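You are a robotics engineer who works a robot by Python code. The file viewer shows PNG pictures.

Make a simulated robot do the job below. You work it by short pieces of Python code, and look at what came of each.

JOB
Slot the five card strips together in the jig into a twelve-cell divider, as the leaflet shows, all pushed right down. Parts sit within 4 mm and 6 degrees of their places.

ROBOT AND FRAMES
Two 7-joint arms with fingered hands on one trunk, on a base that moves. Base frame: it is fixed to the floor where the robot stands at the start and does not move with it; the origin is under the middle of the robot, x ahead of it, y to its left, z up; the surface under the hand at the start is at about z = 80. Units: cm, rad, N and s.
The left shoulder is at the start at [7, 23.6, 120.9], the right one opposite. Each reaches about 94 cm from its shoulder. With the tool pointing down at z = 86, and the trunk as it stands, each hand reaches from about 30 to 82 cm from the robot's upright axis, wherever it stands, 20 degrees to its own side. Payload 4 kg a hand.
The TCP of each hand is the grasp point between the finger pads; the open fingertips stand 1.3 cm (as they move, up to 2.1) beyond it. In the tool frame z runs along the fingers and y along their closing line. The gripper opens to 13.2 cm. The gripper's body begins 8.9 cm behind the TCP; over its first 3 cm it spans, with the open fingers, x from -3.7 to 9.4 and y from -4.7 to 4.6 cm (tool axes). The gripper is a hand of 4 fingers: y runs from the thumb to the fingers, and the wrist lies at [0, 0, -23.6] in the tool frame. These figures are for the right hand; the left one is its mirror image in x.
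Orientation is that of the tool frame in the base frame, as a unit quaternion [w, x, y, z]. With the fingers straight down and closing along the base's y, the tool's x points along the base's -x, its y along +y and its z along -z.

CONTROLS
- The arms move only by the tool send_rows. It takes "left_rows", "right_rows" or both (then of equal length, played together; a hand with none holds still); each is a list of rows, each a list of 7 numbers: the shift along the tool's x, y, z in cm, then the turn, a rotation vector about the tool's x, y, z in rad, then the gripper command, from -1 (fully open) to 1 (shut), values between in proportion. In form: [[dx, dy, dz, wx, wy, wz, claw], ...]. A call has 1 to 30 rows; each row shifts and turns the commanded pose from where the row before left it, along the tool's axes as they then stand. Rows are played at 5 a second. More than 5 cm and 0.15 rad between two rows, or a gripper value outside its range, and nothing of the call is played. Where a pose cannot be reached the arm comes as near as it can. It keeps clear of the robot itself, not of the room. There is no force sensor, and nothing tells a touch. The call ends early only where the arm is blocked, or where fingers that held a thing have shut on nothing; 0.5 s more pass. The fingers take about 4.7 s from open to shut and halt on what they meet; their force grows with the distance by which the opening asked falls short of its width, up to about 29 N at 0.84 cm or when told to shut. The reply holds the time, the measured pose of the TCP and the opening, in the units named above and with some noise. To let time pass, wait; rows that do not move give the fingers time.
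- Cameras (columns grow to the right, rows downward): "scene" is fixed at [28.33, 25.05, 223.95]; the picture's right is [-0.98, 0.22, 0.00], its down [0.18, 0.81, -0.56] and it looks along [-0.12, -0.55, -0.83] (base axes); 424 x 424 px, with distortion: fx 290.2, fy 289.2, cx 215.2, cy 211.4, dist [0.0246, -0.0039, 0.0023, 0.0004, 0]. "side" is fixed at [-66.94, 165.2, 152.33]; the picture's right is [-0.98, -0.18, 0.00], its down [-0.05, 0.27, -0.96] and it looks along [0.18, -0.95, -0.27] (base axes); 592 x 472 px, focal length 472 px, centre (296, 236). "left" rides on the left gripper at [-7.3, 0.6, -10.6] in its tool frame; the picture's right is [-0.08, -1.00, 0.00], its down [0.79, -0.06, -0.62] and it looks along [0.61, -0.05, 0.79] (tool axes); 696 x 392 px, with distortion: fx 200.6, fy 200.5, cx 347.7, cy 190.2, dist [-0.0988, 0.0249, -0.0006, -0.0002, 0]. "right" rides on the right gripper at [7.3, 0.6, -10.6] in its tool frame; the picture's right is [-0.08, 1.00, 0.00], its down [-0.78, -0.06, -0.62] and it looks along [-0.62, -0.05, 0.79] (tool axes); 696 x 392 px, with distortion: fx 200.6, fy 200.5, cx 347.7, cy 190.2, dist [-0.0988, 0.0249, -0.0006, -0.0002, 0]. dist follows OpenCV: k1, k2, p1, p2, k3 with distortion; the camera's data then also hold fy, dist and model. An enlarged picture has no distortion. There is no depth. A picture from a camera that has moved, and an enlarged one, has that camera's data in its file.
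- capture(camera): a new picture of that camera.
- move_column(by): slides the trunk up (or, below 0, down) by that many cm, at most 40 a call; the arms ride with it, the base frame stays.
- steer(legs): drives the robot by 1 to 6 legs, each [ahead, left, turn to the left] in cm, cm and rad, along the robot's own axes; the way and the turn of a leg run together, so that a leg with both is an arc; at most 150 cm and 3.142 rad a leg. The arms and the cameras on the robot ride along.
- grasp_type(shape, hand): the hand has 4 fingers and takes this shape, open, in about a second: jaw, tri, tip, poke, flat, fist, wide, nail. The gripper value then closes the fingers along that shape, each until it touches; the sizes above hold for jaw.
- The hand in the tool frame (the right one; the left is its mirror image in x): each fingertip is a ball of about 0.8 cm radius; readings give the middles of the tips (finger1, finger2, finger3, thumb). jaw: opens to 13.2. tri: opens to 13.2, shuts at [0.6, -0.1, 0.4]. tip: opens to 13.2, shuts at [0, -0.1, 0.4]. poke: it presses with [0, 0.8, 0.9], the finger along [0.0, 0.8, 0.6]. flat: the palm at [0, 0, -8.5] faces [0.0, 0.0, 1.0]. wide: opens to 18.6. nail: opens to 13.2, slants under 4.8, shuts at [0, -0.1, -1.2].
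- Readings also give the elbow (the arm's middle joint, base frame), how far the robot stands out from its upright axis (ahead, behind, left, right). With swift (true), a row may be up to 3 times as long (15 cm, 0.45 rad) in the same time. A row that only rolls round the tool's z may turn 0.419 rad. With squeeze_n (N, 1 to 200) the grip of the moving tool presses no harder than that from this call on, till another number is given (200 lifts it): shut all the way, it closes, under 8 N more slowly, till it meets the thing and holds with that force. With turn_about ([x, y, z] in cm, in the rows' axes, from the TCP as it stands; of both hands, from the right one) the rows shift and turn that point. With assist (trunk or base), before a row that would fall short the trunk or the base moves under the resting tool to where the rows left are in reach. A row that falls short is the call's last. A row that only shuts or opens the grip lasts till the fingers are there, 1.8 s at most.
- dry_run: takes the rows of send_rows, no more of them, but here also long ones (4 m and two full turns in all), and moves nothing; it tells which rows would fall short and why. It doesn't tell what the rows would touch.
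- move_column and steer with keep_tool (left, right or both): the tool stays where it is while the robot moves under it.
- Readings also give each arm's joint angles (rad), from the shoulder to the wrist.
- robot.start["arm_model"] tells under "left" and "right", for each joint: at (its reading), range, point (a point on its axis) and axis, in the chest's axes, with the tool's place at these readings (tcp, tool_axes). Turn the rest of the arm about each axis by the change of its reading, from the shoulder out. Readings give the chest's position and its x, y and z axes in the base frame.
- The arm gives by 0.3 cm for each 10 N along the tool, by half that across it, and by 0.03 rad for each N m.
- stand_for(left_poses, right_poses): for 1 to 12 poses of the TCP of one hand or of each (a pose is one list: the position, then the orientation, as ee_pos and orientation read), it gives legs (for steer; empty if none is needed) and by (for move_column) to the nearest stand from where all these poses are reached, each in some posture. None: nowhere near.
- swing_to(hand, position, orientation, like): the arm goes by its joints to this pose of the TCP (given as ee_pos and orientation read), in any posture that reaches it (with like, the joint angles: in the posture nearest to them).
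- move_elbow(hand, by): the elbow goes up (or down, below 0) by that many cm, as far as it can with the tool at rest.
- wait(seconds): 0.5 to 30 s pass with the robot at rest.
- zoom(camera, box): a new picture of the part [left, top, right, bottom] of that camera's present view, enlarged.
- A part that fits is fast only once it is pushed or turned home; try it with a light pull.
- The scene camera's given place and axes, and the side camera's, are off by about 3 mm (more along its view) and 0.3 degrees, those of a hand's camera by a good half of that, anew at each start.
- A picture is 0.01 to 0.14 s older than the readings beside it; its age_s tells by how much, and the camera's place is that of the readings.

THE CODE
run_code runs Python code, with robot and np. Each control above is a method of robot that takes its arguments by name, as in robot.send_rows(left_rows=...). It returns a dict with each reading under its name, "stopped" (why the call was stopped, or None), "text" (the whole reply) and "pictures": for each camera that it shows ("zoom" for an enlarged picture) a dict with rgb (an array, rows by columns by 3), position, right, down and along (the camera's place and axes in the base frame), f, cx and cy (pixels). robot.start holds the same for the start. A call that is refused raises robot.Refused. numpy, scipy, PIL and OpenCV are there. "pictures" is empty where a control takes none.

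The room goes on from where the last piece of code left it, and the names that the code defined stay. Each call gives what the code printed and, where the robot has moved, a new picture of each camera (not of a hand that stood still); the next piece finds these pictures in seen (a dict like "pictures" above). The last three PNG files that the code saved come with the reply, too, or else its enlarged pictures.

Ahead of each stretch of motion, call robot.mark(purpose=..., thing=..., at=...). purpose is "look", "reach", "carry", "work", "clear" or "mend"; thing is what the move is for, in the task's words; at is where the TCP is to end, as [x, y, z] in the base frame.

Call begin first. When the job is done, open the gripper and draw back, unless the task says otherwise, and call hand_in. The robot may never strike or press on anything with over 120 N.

Request:
begin()

```text
The code runs in /workdir/runs/start0.
t: 0.0
left_ee_pos: [40.5, 6.74, 106.69]
left_orientation: [0.0, 0.001, 1.0, 0.0]
left_finger_gap: 13.16
left_shape: jaw
left_fingertips: [[-2.31, 7.45, 0.48], [0.02, 7.41, 0.55], [2.27, 7.37, 0.55], [-0.05, -7.53, 0.39]]
left_joint angles: [2.244, 0.428, -1.758, 2.11, -1.333, 0.571, -1.447]
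left_elbow: [33.29, 35.16, 140.79]
right_ee_pos: [49.67, -32.72, 107.94]
right_orientation: [-0.001, 0.0, 1.0, 0.0]
right_finger_gap: 13.18
right_shape: jaw
right_fingertips: [[2.3, 7.41, 0.54], [-0.03, 7.3, 0.57], [-2.23, 7.41, 0.51], [-0.01, -7.57, 0.32]]
right_joint angles: [-0.449, 2.489, 0.489, 1.887, -1.107, 0.695, 0.929]
right_elbow: [21.99, -43.37, 145.13]
trunk travel left (down, up): [-68.8, 25.2]
robot x, y, heading: [0.46, 0.19, 0.001]
stands out: [55.1, 28.8, 41.7, 51.9]
chest position: [0.35, -0.1, 120.73]
chest axes: [[1.0, 0.0, -0.0032], [0.0, 1.0, 0.0007], [0.0032, -0.0007, 1.0]]
at 0 s; pictures: scene, right, left, side
```

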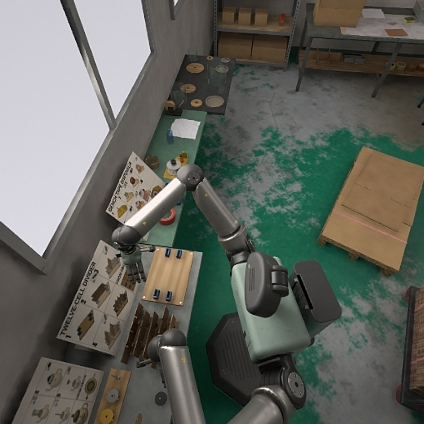

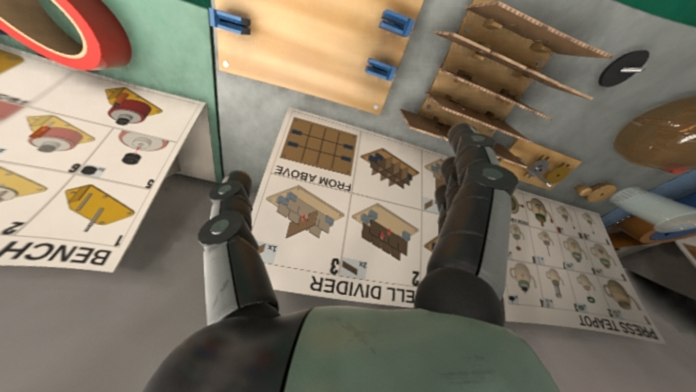

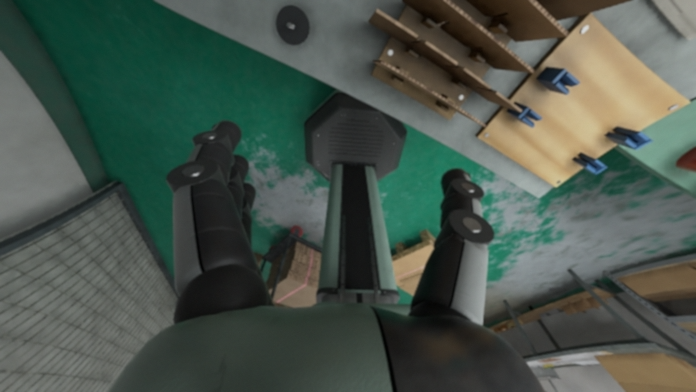

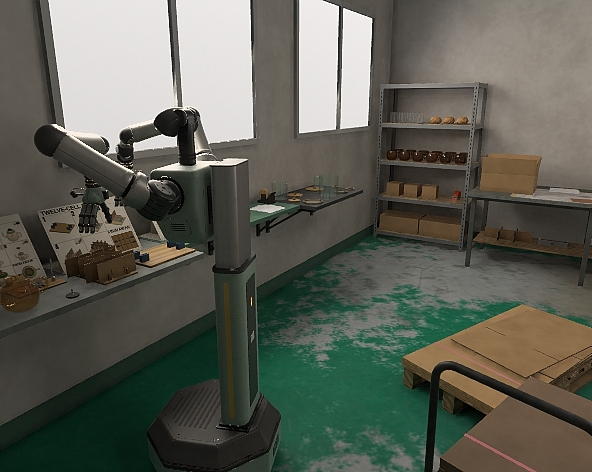

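```python
from PIL import Image
import cv2
def save(rgb,name,s=1):
    im=Image.fromarray(np.asarray(rgb).astype(np.uint8))
    if s!=1: im=im.resize((int(im.width*s),int(im.height*s)),Image.LANCZOS)
    im.save(name)
def zoom(cam,box,name=None,s=1):
    r=robot.zoom(camera=cam,box=box); p=r['pictures']['zoom']
    if name: save(p['rgb'],name,s)
    return p
p=zoom('scene',[50,230,180,360],'a.png'); print({k:(v if k!='rgb' else v.shape) for k,v in p.items()})
p=zoom('scene',[110,240,220,370],'b.png')
p=zoom('right',[240,90,460,310]); save(p['rgb'][::-1,::-1],'c.png'); print(p['rgb'].shape)
print(robot.start.keys()); print(robot.start['arm_model'])
for k,p in robot.start['pictures'].items(): print(k,{k:(v if k!='rgb' else v.shape) for k,v in p.items()})
```

```text
{'position': array([ 28.33,  25.05, 223.95]), 'right': array([-0.9757,  0.219 ,  0.    ]), 'down': array([ 0.1815,  0.8085, -0.5599]), 'along': array([-0.1226, -0.5463, -0.8286]), 'f': 951.0, 'cx': 537.9, 'cy': -60.0, 'age_s': 0.041, 'rgb': (424, 424, 3)}
(390, 696, 3)
dict_keys(['stopped', 'text', 't', 'left_ee_pos', 'left_orientation', 'left_finger_gap', 'left_shape', 'left_fingertips', 'left_joint angles', 'left_elbow', 'right_ee_pos', 'right_orientation', 'right_finger_gap', 'right_shape', 'right_fingertips', 'right_joint angles', 'right_elbow', 'trunk travel left (down, up)', 'robot x, y, heading', 'stands out', 'chest position', 'chest axes', 'pictures', 'arm_model'])
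{'left': {'at': [2.24397, 0.42795, -1.75842, 2.1108, -1.33256, 0.57125, -1.44705], 'range': [[-1.15192, 2.96706], [-0.40143, 2.56563], [-2.56563, 2.56563], [0.03491, 2.51327], [-1.46608, 1.46608], [-2.00713, 2.00713], [-3.00197, 3.00197]], 'point': [[6.62, 16.32, 0.04], [6.62, 23.64, 0.03], [14.01, 27.97, 5.96], [32.63, 35.27, 20.15], [35.47, 7.48, 16.31], [39.71, 6.96, 9.73], [39.74, 6.95, 4.23]], 'axis': [[0.0, -1.0, 0.0007], [-0.6259, 0.0006, 0.7799], [-0.7096, -0.4155, -0.5691], [0.5545, 0.169, -0.8148], [-0.8321, 0.1031, -0.5449], [0.123, 0.9924, 0.0], [-0.005, 0.0006, 1.0]], 'slides': [False, False, False, False, False, False, False], 'tcp': [39.83, 6.94, -13.9], 'tool_axes': [[-1.0, -0.0004, -0.005], [-0.0004, 1.0, -0.0006], [0.005, -0.0006, -1.0]]}, 'right': {'at': [-0.44803, 2.48971, 0.48939, 1.88722, -1.10671, 0.69516, 0.92817], 'range': [[-1.15192, 2.96706], [-0.40143, 2.56563], [-2.56563, 2.56563], [0.03491, 2.51327], [-1.46608, 1.46608], [-2.00713, 2.00713], [-3.00197, 3.00197]], 'point': [[6.62, -16.14, 0.06], [6.62, -23.46, 0.07], [10.18, -29.78, 7.55], [21.39, -43.35, 24.62], [44.8, -29.56, 17.11], [48.86, -32.57, 11.11], [48.89, -32.58, 5.61]], 'axis': [[0.0, -1.0, 0.0007], [-0.9027, 0.0003, 0.4304], [0.3421, -0.6062, 0.718], [-0.1938, 0.7021, 0.6851], [0.6113, -0.4598, 0.6441], [0.5994, 0.8005, 0.0026], [0.0054, -0.0008, -1.0]], 'slides': [False, False, False, False, False, False, False], 'tcp': [48.99, -32.59, -12.52], 'tool_axes': [[-1.0, 0.0001, -0.0054], [0.0002, 1.0, -0.0008], [0.0054, -0.0008, -1.0]]}}
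scene {'position': array([ 28.33,  25.05, 223.95]), 'right': array([-0.9757,  0.219 ,  0.    ]), 'down': array([ 0.1815,  0.8085, -0.5599]), 'along': array([-0.1226, -0.5463, -0.8286]), 'f': 290.2, 'cx': 215.2, 'cy': 211.4, 'fy': 289.2, 'dist': array([ 0.0246, -0.0039,  0.0023,  0.0004,  0.    ]), 'model': 'radial', 'age_s': 0.041, 'rgb': (424, 424, 3)}
right {'position': array([ 42.47, -32.11, 118.49]), 'right': array([ 0.0773,  0.997 , -0.001 ]), 'down': array([ 0.7858, -0.0603,  0.6156]), 'along': array([ 0.6136, -0.0483, -0.7881]), 'f': 200.6, 'cx': 347.7, 'cy': 190.2, 'fy': 200.5, 'dist': array([-0.0988,  0.0249, -0.0006, -0.0002,  0.    ]), 'model': 'radial', 'age_s': 0.048, 'rgb': (392, 696, 3)}
left {'position': array([ 47.86,   7.46, 117.22]), 'right': array([ 7.81e-02, -9.97e-01, -4.00e-04]), 'down': array([-0.7839, -0.0617,  0.6178]), 'along': array([-0.6159, -0.0479, -0.7864]), 'f': 200.6, 'cx': 347.7, 'cy': 190.2, 'fy': 200.5, 'dist': array([-0.0988,  0.0249, -0.0006, -0.0002,  0.    ]), 'model': 'radial', 'age_s': 0.026, 'rgb': (392, 696, 3)}
side {'position': array([-66.94, 165.2 , 152.33]), 'right': array([-0.9828, -0.1844,  0.    ]), 'down': array([-0.0506,  0.2697, -0.9616]), 'along': array([ 0.1773, -0.9451, -0.2744]), 'f': 472.3, 'cx': 296.0, 'cy': 236.0, 'age_s': 0.05, 'rgb': (472, 592, 3)}
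at 0 s; pictures: a.png, b.png, c.png
```

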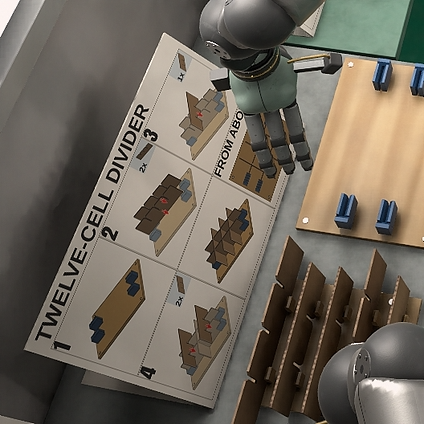

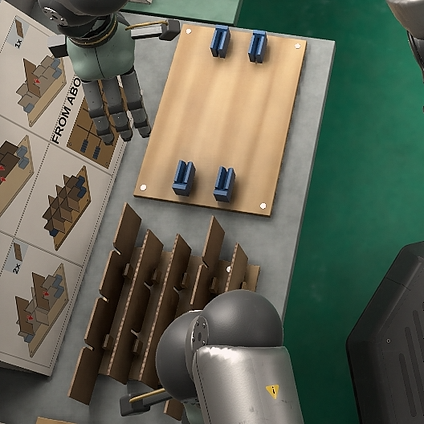

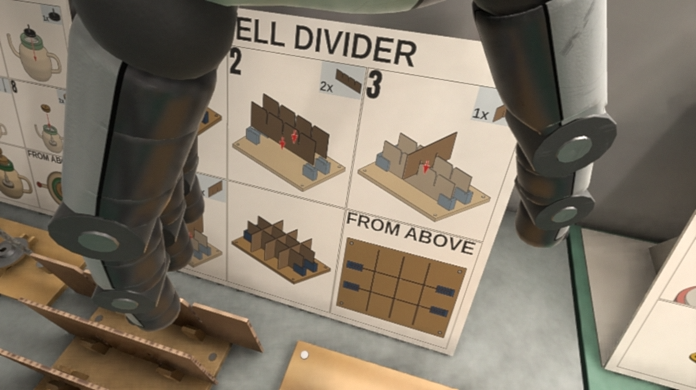

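```python
p=zoom('right',[265,175,425,275]); save(p['rgb'][::-1,::-1],'a.png',1.6)
p=zoom('right',[265,105,425,205]); save(p['rgb'][::-1,::-1],'b.png',1.6)
p=zoom('scene',[60,285,130,355]); save(np.rot90(p['rgb'],-1),'c.png',2.2)
```

```text
at 0 s; pictures: a.png, b.png, c.png
```

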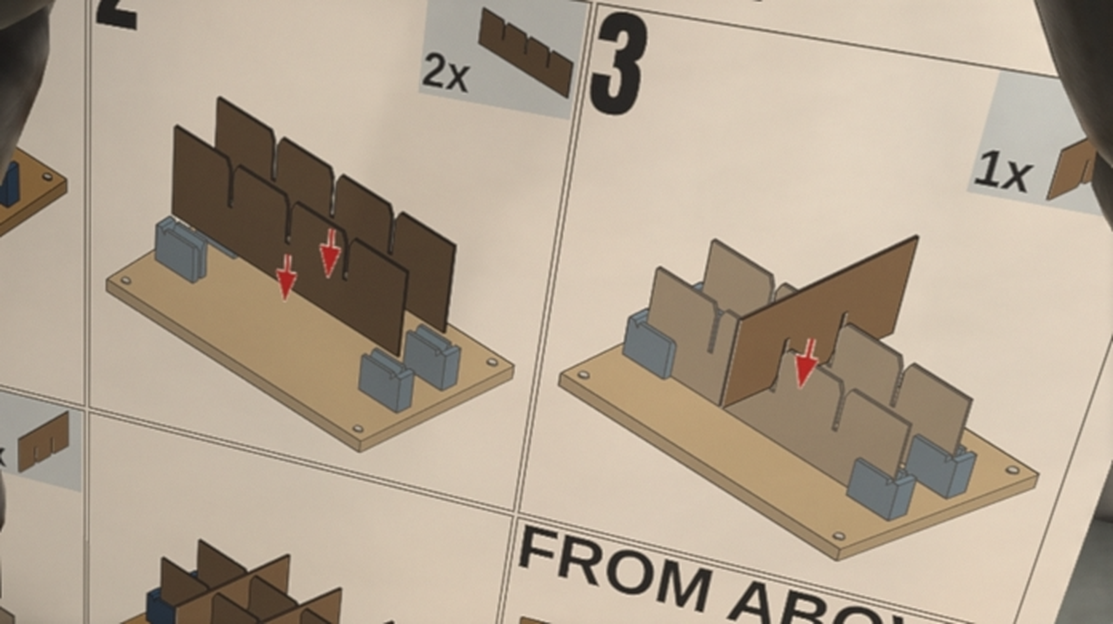

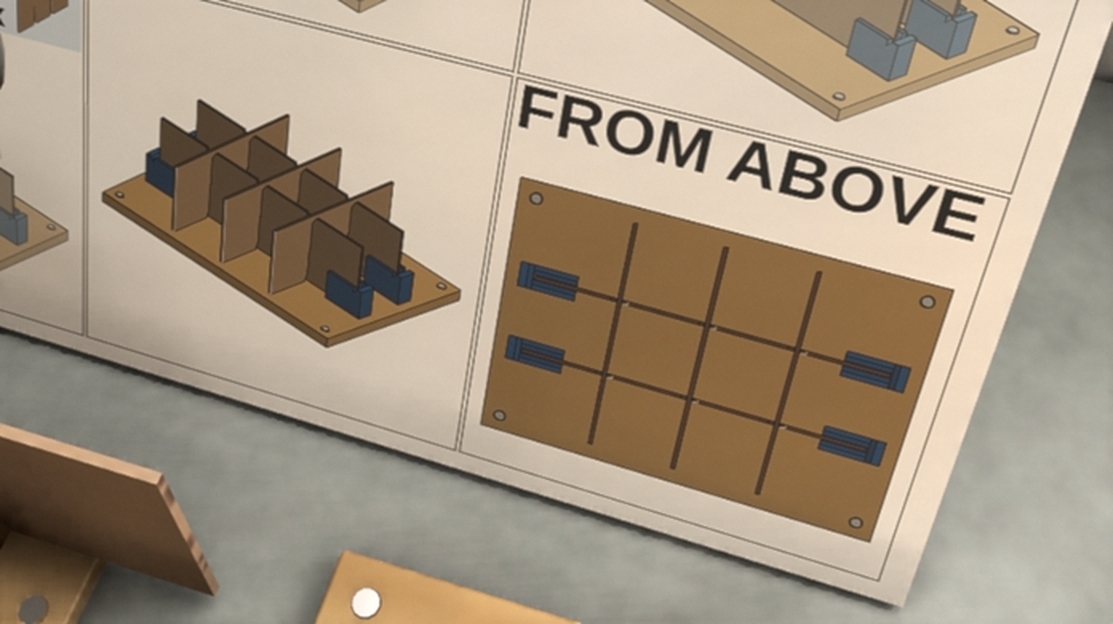

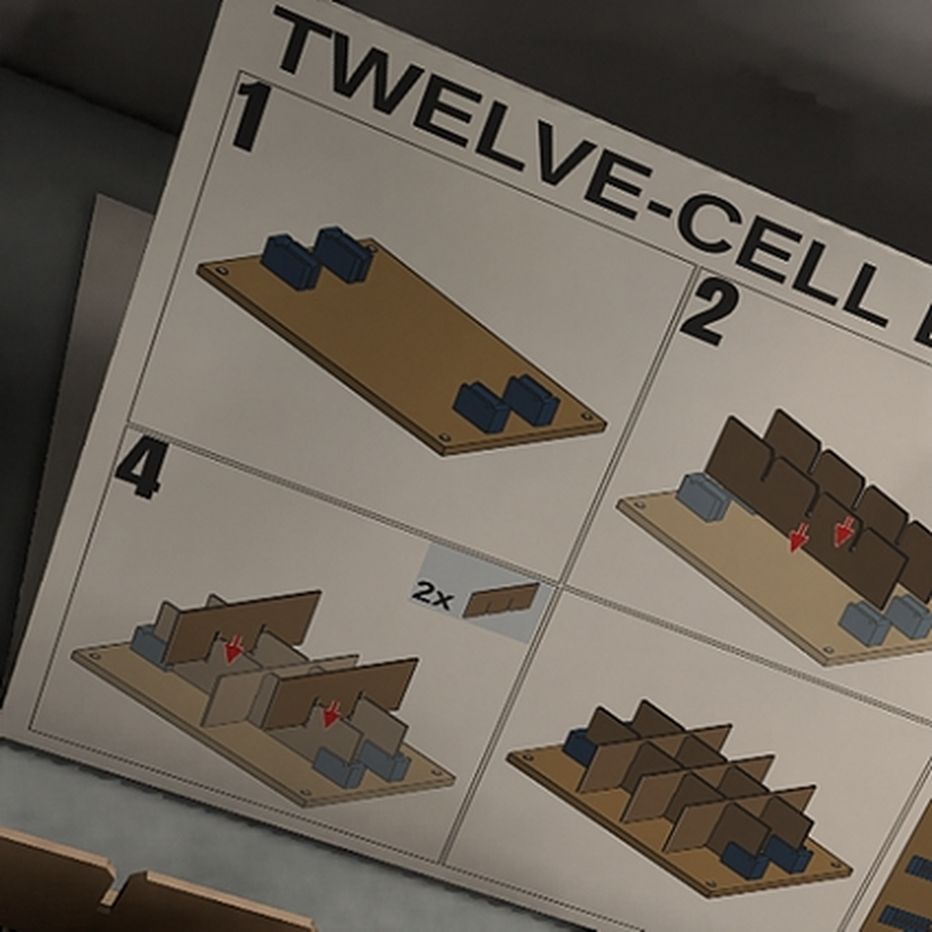

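```python
p=zoom('side',[55,225,145,295],'a.png',1.8)
p=zoom('scene',[115,295,190,370],'b.png',2.2)
p=zoom('right',[390,0,630,150],'c.png',1.6)
```

```text
at 0 s; pictures: a.png, b.png, c.png
```

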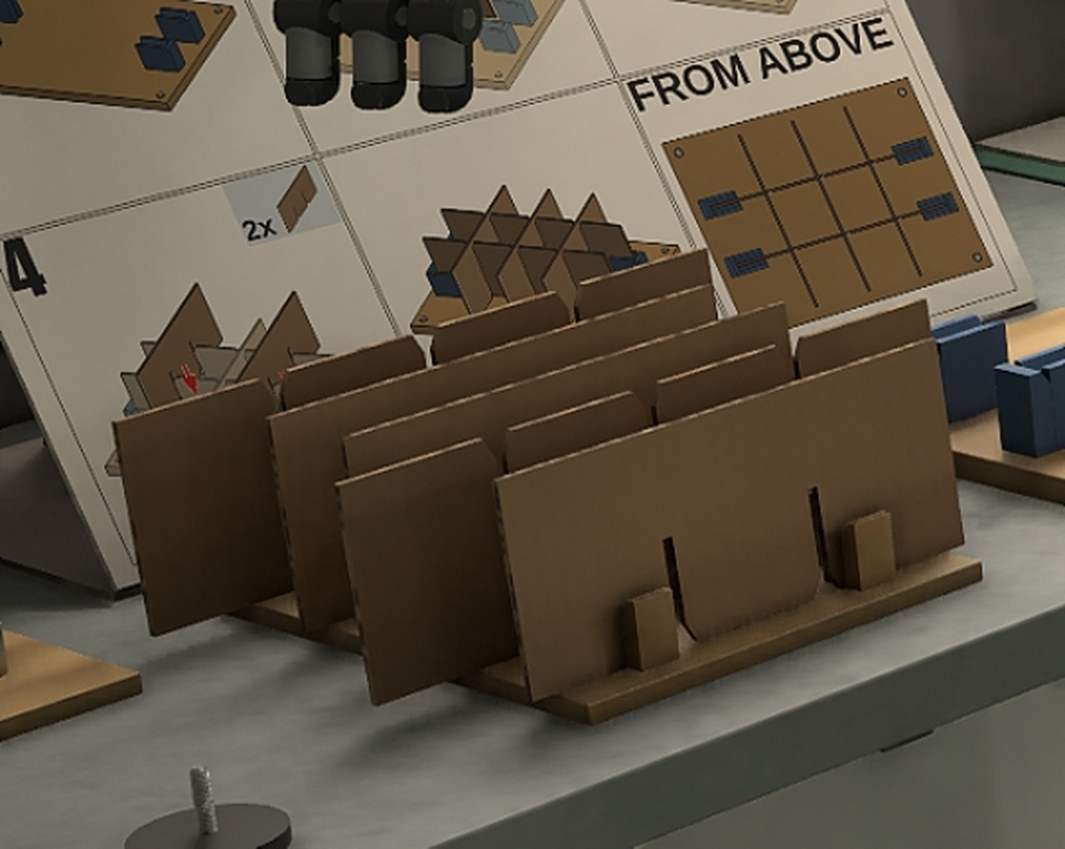

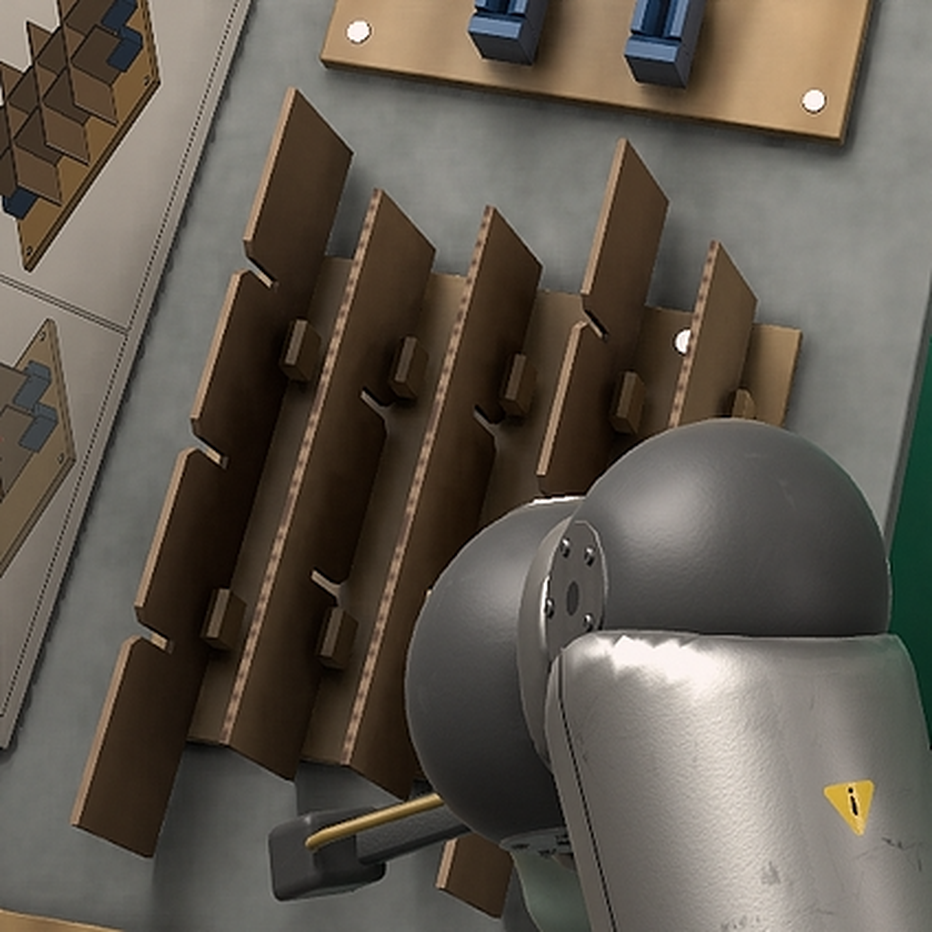

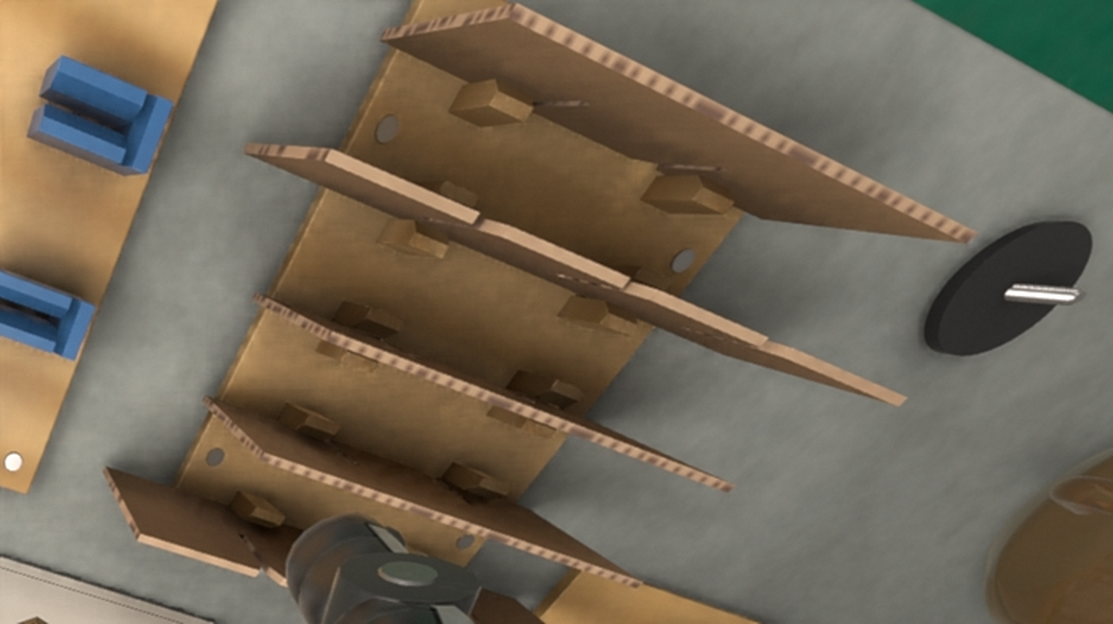

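```python
p=zoom('left',[350,0,590,140],'a.png',1.6)
p=zoom('side',[120,225,210,295],'b.png',1.8)
p=zoom('right',[195,0,435,135],'c.png',1.6)
```

```text
at 0 s; pictures: a.png, b.png, c.png
```

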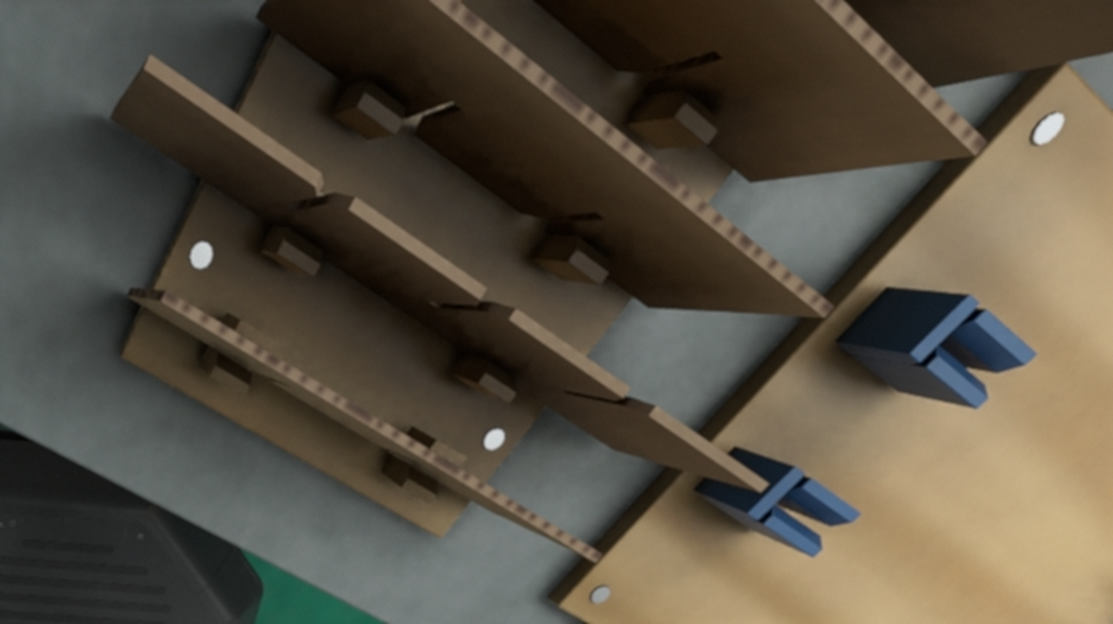

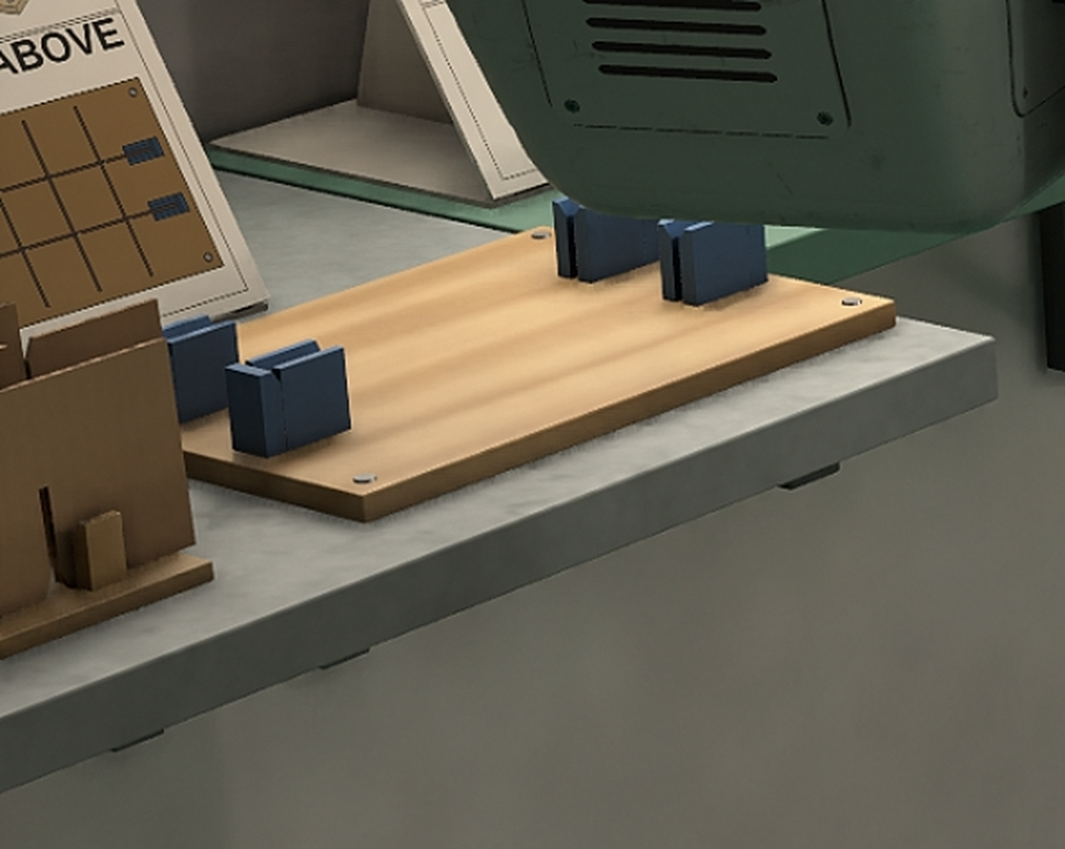

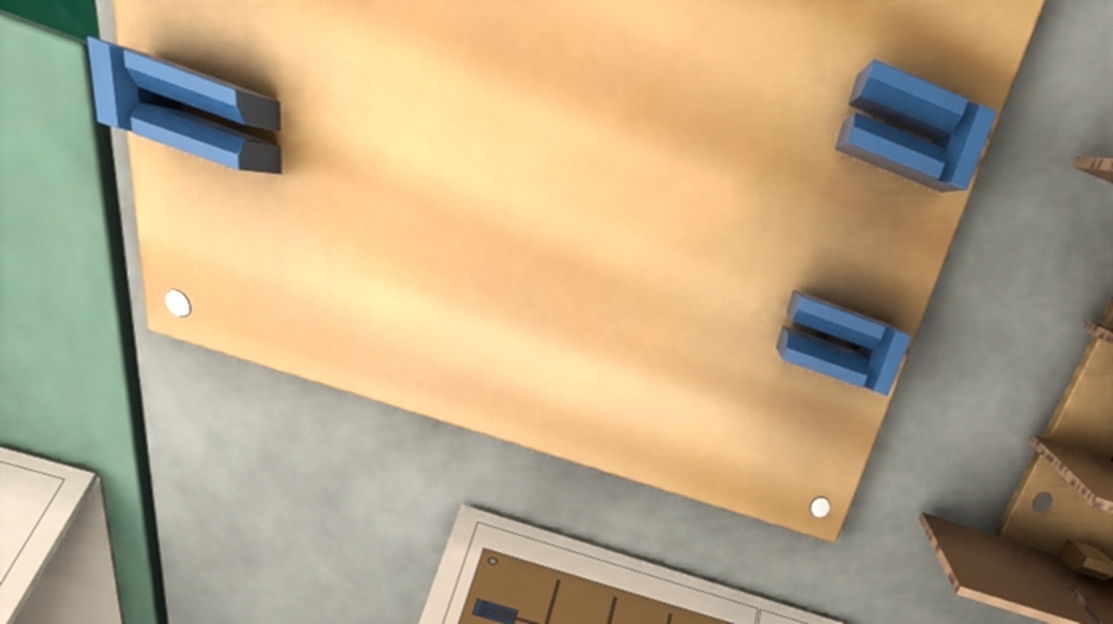

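```python
from scipy.spatial.transform import Rotation as Rot
from scipy.optimize import least_squares
np.set_printoptions(precision=3,suppress=True,linewidth=160)
P={}
def Z(key,cam,box,name=None,s=1):
    p=dict(zoom(cam,box,name,s)); p['s']=s; p['cam']=cam; P[key]=p; return p
def camR(p):
    R=np.array([p['right'],p['down'],p['along']],float).T
    u,_,vt=np.linalg.svd(R); return u@vt
def ray(p,uv,s=None):
    s=p.get('s',1) if s is None else s
    u,v=np.array(uv,float)/s
    if 'dist' in p:
        K=np.array([[p['f'],0,p['cx']],[0,p['fy'],p['cy']],[0,0,1]])
        x,y=cv2.undistortPointsIter(np.array([[[u,v]]]),K,np.array(p['dist']),None,None,(3,100,1e-9))[0,0]
    else: x,y=(u-p['cx'])/p['f'],(v-p['cy'])/p['f']
    d=camR(p)@np.array([x,y,1]); return np.array(p['position'],float),d/np.linalg.norm(d)
def proj(p,X,s=None):
    s=p.get('s',1) if s is None else s
    X=np.atleast_2d(X); c=(X-np.array(p['position']))@camR(p)
    x=c[:,0]/c[:,2]; y=c[:,1]/c[:,2]
    if 'dist' in p:
        k1,k2,p1,p2,k3=p['dist']; r2=x*x+y*y; k=1+k1*r2+k2*r2*r2
        x,y=x*k+2*p1*x*y+p2*(r2+2*x*x),y*k+p1*(r2+2*y*y)+2*p2*x*y
    return np.stack([x*p['f']+p['cx'],y*p.get('fy',p['f'])+p['cy']],1)*s
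def atz(p,uv,z):
    o,d=ray(p,uv); return o+d*(z-o[2])/d[2]
def tri(*obs):
    A=np.zeros((3,3));b=np.zeros(3);rs=[]
    for k,uv in obs:
        o,d=ray(P[k] if isinstance(k,str) else k,uv); M=np.eye(3)-np.outer(d,d); A+=M;b+=M@o; rs.append((o,M))
    X=np.linalg.solve(A,b); return X,[round(float(np.linalg.norm(M@(X-o))),2) for o,M in rs]
Z('side_rack','side',[55,225,145,295],None,1.8)
Z('scene_rack','scene',[115,295,190,370],None,2.2)
Z('right_rack','right',[390,0,630,150],None,1.6)
Z('left_rack','left',[350,0,590,140],None,1.6)
Z('side_jig','side',[120,225,210,295],None,1.8)
Z('right_jig','right',[195,0,435,135],None,1.6)
Z('scene_jig','scene',[132,240,203,311],'a.png',2.4)
Z('left_jig','left',[460,0,696,200],'b.png',1.8)
for k,p in P.items(): print(k,p['rgb'].shape,p['f'],p['cx'],p['cy'],p['position'],p['along'])
print(tri(('side_rack',(497,478)),('right_rack',(972,236)),('left_rack',(160,298))))
print(tri(('side_rack',(935,338)),('right_rack',(515,8)),('left_rack',(600,556)),('scene_rack',(716,241))))
print(tri(('side_rack',(337,483)),('right_rack',(903,402)),('left_rack',(147,62)),('scene_rack',(441,887))))
print(tri(('side_rack',(925,299)),('right_rack',(329,155)),('left_rack',(766,488)),('scene_rack',(623,140))))
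print(tri(('right_jig',(820,507)),('left_rack',(1048,128)),('scene_rack',(358,32))))
print(tri(('side_jig',(364,478)),('left_rack',(600,594)),('scene_rack',(814,100))))
```

```text
side_rack (472, 592, 3) 3106.8 1585.2 78.1 [-66.94 165.2  152.33] [ 0.177 -0.945 -0.274]
scene_rack (424, 424, 3) 1648.5 566.0 -471.9 [ 28.33  25.05 223.95] [-0.123 -0.546 -0.829]
right_rack (390, 696, 3) 459.5 -57.5 482.2 [ 42.47 -32.11 118.49] [ 0.614 -0.048 -0.788]
left_rack (390, 696, 3) 491.6 15.9 513.3 [ 47.86   7.46 117.22] [-0.616 -0.048 -0.786]
side_jig (472, 592, 3) 3106.8 1157.7 78.1 [-66.94 165.2  152.33] [ 0.177 -0.945 -0.274]
right_jig (390, 696, 3) 506.0 440.5 530.2 [ 42.47 -32.11 118.49] [ 0.614 -0.048 -0.788]
scene_jig (424, 424, 3) 1737.4 496.8 -171.2 [ 28.33  25.05 223.95] [-0.123 -0.546 -0.829]
left_jig (390, 696, 3) 354.9 -79.8 369.8 [ 47.86   7.46 117.22] [-0.616 -0.048 -0.786]
(array([45.876,  2.804, 88.632]), [0.48, 0.33, 0.42])
(array([ 39.271, -14.288,  88.485]), [0.68, 0.34, 0.11, 0.63])
(array([51.016,  4.496, 88.6  ]), [0.69, 0.39, 0.02, 0.65])
(array([ 42.107, -18.703,  88.513]), [0.65, 0.4, 0.1, 0.68])
(array([ 52.838, -27.542,  80.745]), [0.35, 0.29, 0.5])
(array([ 35.251, -20.668,  81.262]), [0.57, 0.26, 0.49])
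at 0 s; pictures: a.png, b.png
```

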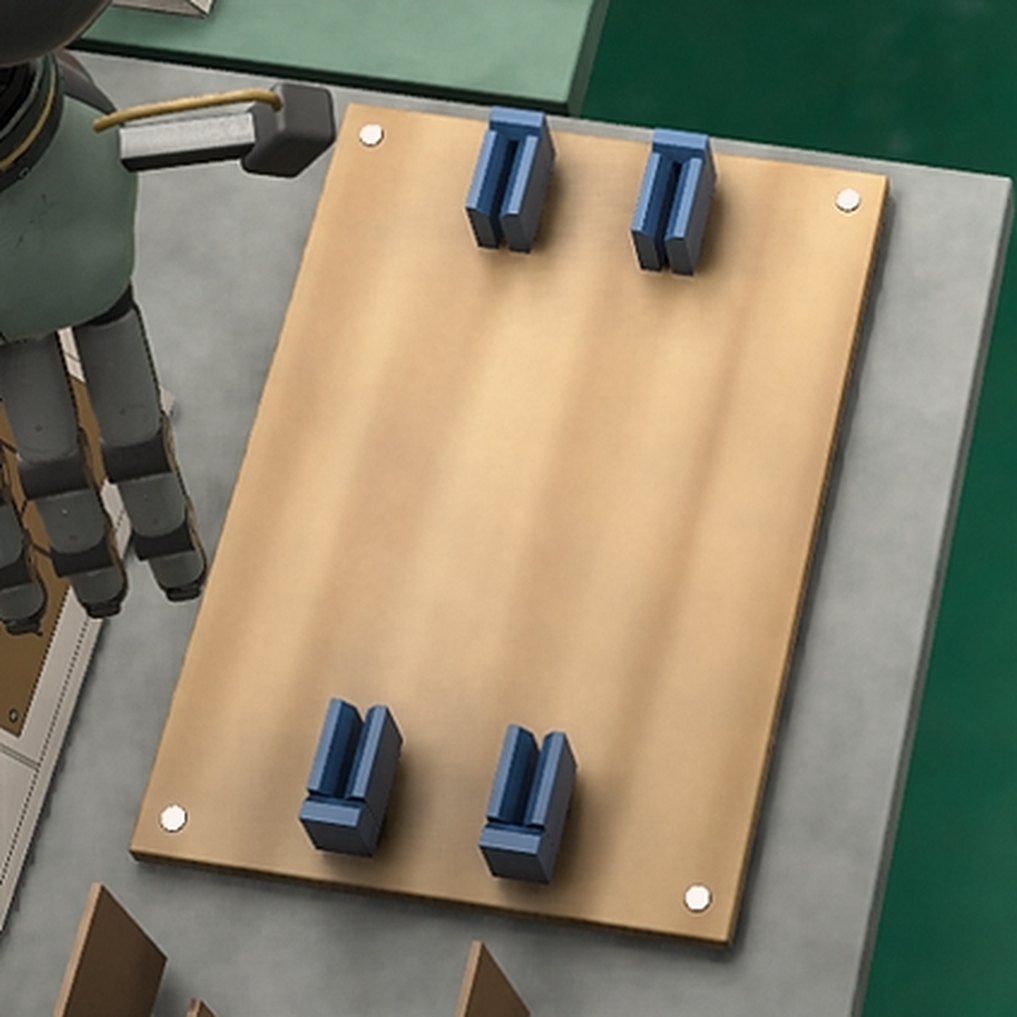

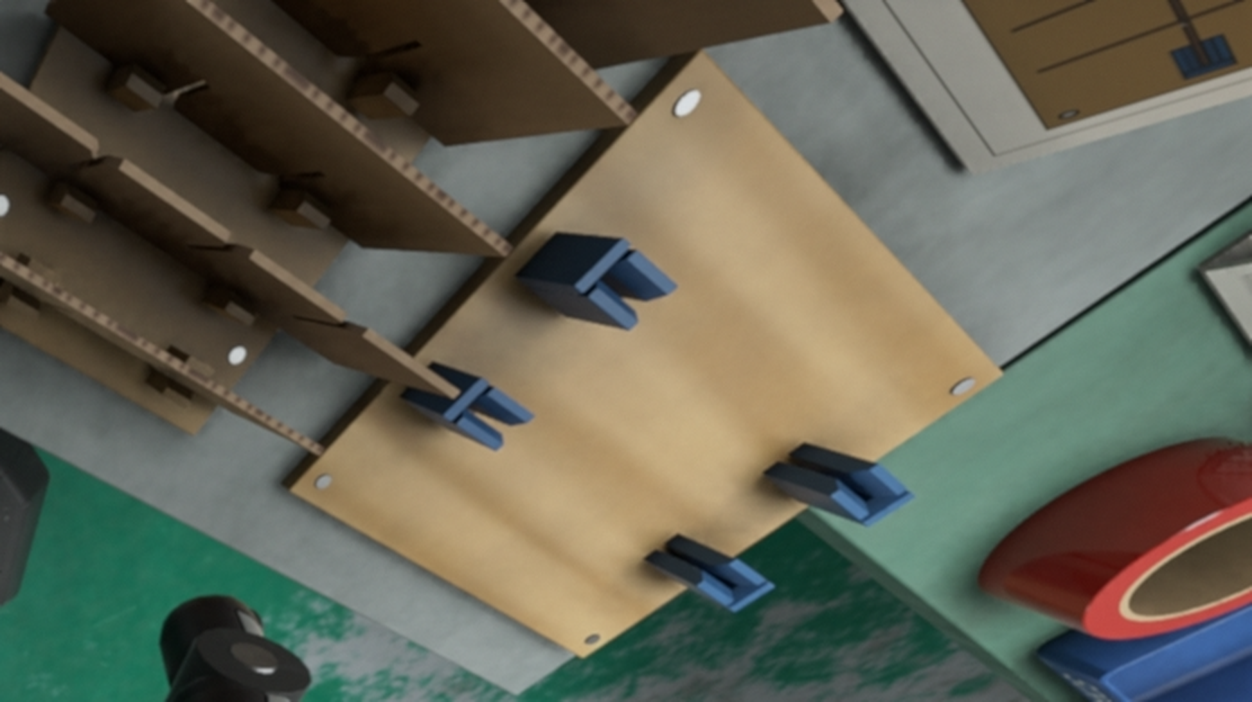

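```python
pts={
'J1':[('right_jig',(820.5,507.5)),('left_rack',(1048,128)),('scene_jig',(173,818.5))],
'J2':[('side_jig',(364,478.5)),('left_rack',(600.5,594.5)),('scene_jig',(697.5,898))],
'J3':[('right_jig',(177.5,302.5)),('scene_jig',(371,134)),('left_jig',(962.5,386)),('side_jig',(541,235))],
'J4':[('scene_jig',(848,200)),('left_jig',(592,639)),('side_jig',(851,301))],
'R1':[('right_rack',(387,128.5)),('left_rack',(494,439)),('scene_rack',(687,342))],
'R2':[('right_rack',(683,260)),('left_rack',(201.5,255))],
'C1':[('right_jig',(835,541)),('left_jig',(704,51)),('scene_jig',(130,850))],
'C2':[('side_jig',(364,496)),('left_jig',(289,488)),('scene_jig',(730,941))],
'C3':[('right_jig',(148,329)),('left_jig',(1003,373)),('scene_jig',(350,103))],
'C4':[('side_jig',(894,299)),('left_jig',(583,657)),('scene_jig',(887,177))],
'S1a':[('side_rack',(497,478)),('right_rack',(972,236)),('left_rack',(160,298))],
'S1b':[('side_rack',(933,338)),('right_rack',(515,11)),('left_rack',(600,556)),('scene_rack',(715,241))],
'L1a':[('side_rack',(338,483)),('right_rack',(903,402)),('left_rack',(147,63)),('scene_rack',(441,887))],
'L1b':[('side_rack',(924,299)),('right_rack',(329,155)),('left_rack',(766,488)),('scene_rack',(623,140))],
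'S2a':[('side_rack',(346,438)),('right_rack',(731,488)),('scene_rack',(346,762))],
'S2b':[('side_rack',(781,302)),('left_rack',(829,311)),('scene_rack',(490,206))],
'S3a':[('side_rack',(271,417)),('right_rack',(641,583)),('scene_rack',(225,741))],
'S3b':[('side_rack',(710,284)),('left_rack',(981,149)),('scene_rack',(378,190)),('right_rack',(265,456))],
'L2a':[('side_rack',(115,422)),('scene_rack',(76,824))],
'L2b':[('side_rack',(705,249)),('scene_rack',(292,88)),('right_rack',(139,538)),('left_jig',(834,16))],
}
cams=['scene','side','left','right']
X0={k:tri(*v)[0] for k,v in pts.items()}
names=list(pts)
def corr(p,c):
    q=dict(p); R=camR(p); R2=R@Rot.from_rotvec(c[3:]).as_matrix()
    q['position']=np.array(p['position'])+R@c[:3]; q['right'],q['down'],q['along']=R2.T; return q
sig={'scene':[.3,.3,.5,.005,.005,.005],'side':[.3,.3,.5,.005,.005,.005],'left':[.17,.17,.25,.003,.003,.003],'right':[.17,.17,.25,.003,.003,.003]}
def res(x):
    C=dict(zip(cams,x[:24].reshape(4,6))); X=x[24:].reshape(-1,3); r=[]
    Q={k:corr(p,C[p['cam']]) for k,p in P.items()}
    for n,Xi in zip(names,X):
        for k,uv in pts[n]: r+=list((proj(Q[k],Xi)[0]-uv)/1.2)
    for c in cams: r+=list(C[c]/sig[c])
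    return np.array(r)
sol=least_squares(res,np.r_[np.zeros(24),np.array([X0[n] for n in names]).ravel()],loss='soft_l1')
C=dict(zip(cams,sol.x[:24].reshape(4,6))); X=dict(zip(names,sol.x[24:].reshape(-1,3)))
for c in cams: print(c,C[c][:3],C[c][3:]*57.3)
for n in names: print(n,X[n],[np.round(proj(corr(P[k],C[P[k]['cam']]),X[n])[0]-uv,1).tolist() for k,uv in pts[n]])
for a,b in [('J1','J3'),('J2','J4'),('J1','J2'),('J3','J4'),('C1','C3'),('C1','C2')]+[(s+'a',s+'b') for s in ['S1','L1','S2','S3','L2']]:
    d=X[a]-X[b]; print(a,b,np.linalg.norm(d),np.degrees(np.arctan2(d[1],d[0])),(X[a]+X[b])/2)
```

```text
scene [ 0.042 -0.078  0.566] [ 0.221 -0.2   -0.165]
side [-0.052  0.089 -0.402] [ 0.046 -0.14  -0.097]
left [ 0.115 -0.058 -0.122] [-0.033  0.055 -0.015]
right [ 0.089 -0.039 -0.198] [0.051 0.126 0.138]
J1 [ 52.79  -27.626  81.206] [[-0.1, -0.3], [0.1, -0.1], [0.1, 0.2]]
J2 [ 35.579 -21.035  81.226] [[0.7, -0.4], [-0.2, -0.6], [-0.1, 0.2]]
J3 [ 43.34  -52.308  81.216] [[-0.4, 0.3], [0.4, 0.7], [0.1, -0.3], [0.3, -0.1]]
J4 [ 26.142 -45.685  81.261] [[0.2, 0.4], [0.7, -0.2], [0.2, 0.1]]
R1 [ 41.663 -13.202  80.8  ] [[0.2, 0.5], [-0.3, -0.1], [0.4, -0.6]]
R2 [46.955  0.624 80.845] [[-0.0, 0.5], [-0.1, 0.4]]
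C1 [ 54.327 -26.916  81.188] [[0.8, 0.2], [-0.6, -0.2], [-0.3, -1.5]]
C2 [ 34.772 -19.415  81.107] [[0.3, 0.3], [-0.4, 3.2], [-1.5, 0.0]]
C3 [ 44.061 -53.9    81.107] [[-0.0, -0.5], [-0.2, 0.3], [-1.5, -0.0]]
C4 [ 24.536 -46.354  81.222] [[-0.6, 0.4], [0.3, 0.4], [0.4, -0.3]]
S1a [46.049  3.012 88.709] [[-0.3, 2.9], [0.8, 0.3], [2.9, 0.1]]
S1b [ 39.482 -14.348  88.762] [[-0.2, -0.5], [-0.4, 0.4], [-0.5, 1.8], [-0.0, 0.3]]
L1a [51.121  4.393 88.762] [[0.2, 0.3], [0.3, -0.7], [0.3, -0.5], [-0.1, -0.0]]
L1b [ 42.294 -18.761  88.744] [[0.1, -0.6], [0.2, 0.2], [-1.3, -0.8], [0.1, -1.7]]
S2a [53.894 -0.059 88.72 ] [[-1.2, -0.1], [-0.1, -0.8], [0.1, -0.4]]
S2b [ 47.336 -17.347  88.738] [[0.8, -0.1], [0.1, -0.1], [-0.2, 0.6]]
S3a [57.799 -1.543 88.765] [[-0.3, -0.5], [-0.5, 0.2], [0.8, 0.3]]
S3b [ 51.229 -18.82   88.774] [[-1.2, -0.3], [-0.2, -0.1], [0.9, -0.4], [-0.3, 0.1]]
L2a [62.859 -0.088 88.719] [[1.2, -0.0], [-0.7, 0.6]]
L2b [ 54.092 -23.268  88.642] [[-0.2, 0.3], [0.2, 0.5], [-0.1, -1.4], [0.6, -0.0]]
J1 J3 26.42929320394702 69.04902652661772 [ 48.065 -39.967  81.211]
J2 J4 26.394442992689452 69.0516743310841 [ 30.861 -33.36   81.244]
J1 J2 18.430013437339703 -20.955812704822993 [ 44.185 -24.331  81.216]
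J3 J4 18.428872920920046 -21.064227466969893 [ 34.741 -48.997  81.238]
C1 C3 28.87168522855372 69.17011932071269 [ 49.194 -40.408  81.147]
C1 C2 20.944199343807238 -20.98589248680337 [ 44.55  -23.165  81.147]
S1a S1b 18.560793569130222 69.28045117405519 [42.765 -5.668 88.735]
L1a L1b 24.780156356621116 69.1305777525873 [46.708 -7.184 88.753]
S2a S2b 18.490549343479714 69.22697947327823 [50.615 -8.703 88.729]
S3a S3b 18.484118730961487 69.17955734403243 [ 54.514 -10.181  88.77 ]
L2a L2b 24.78297696621326 69.28281732480049 [ 58.476 -11.678  88.68 ]
at 0 s; pictures: none, as the robot has not moved
```

```python
zoom('side',[55,165,145,240],'a.png',1.8)
zoom('right',[190,100,520,300],'b.png',1.6)
p=Z('right_h1','right',[355,0,435,90],'c.png',1.8); print(p['rgb'].shape)
```

```text
(390, 696, 3)
at 0 s; pictures: a.png, b.png, c.png
```

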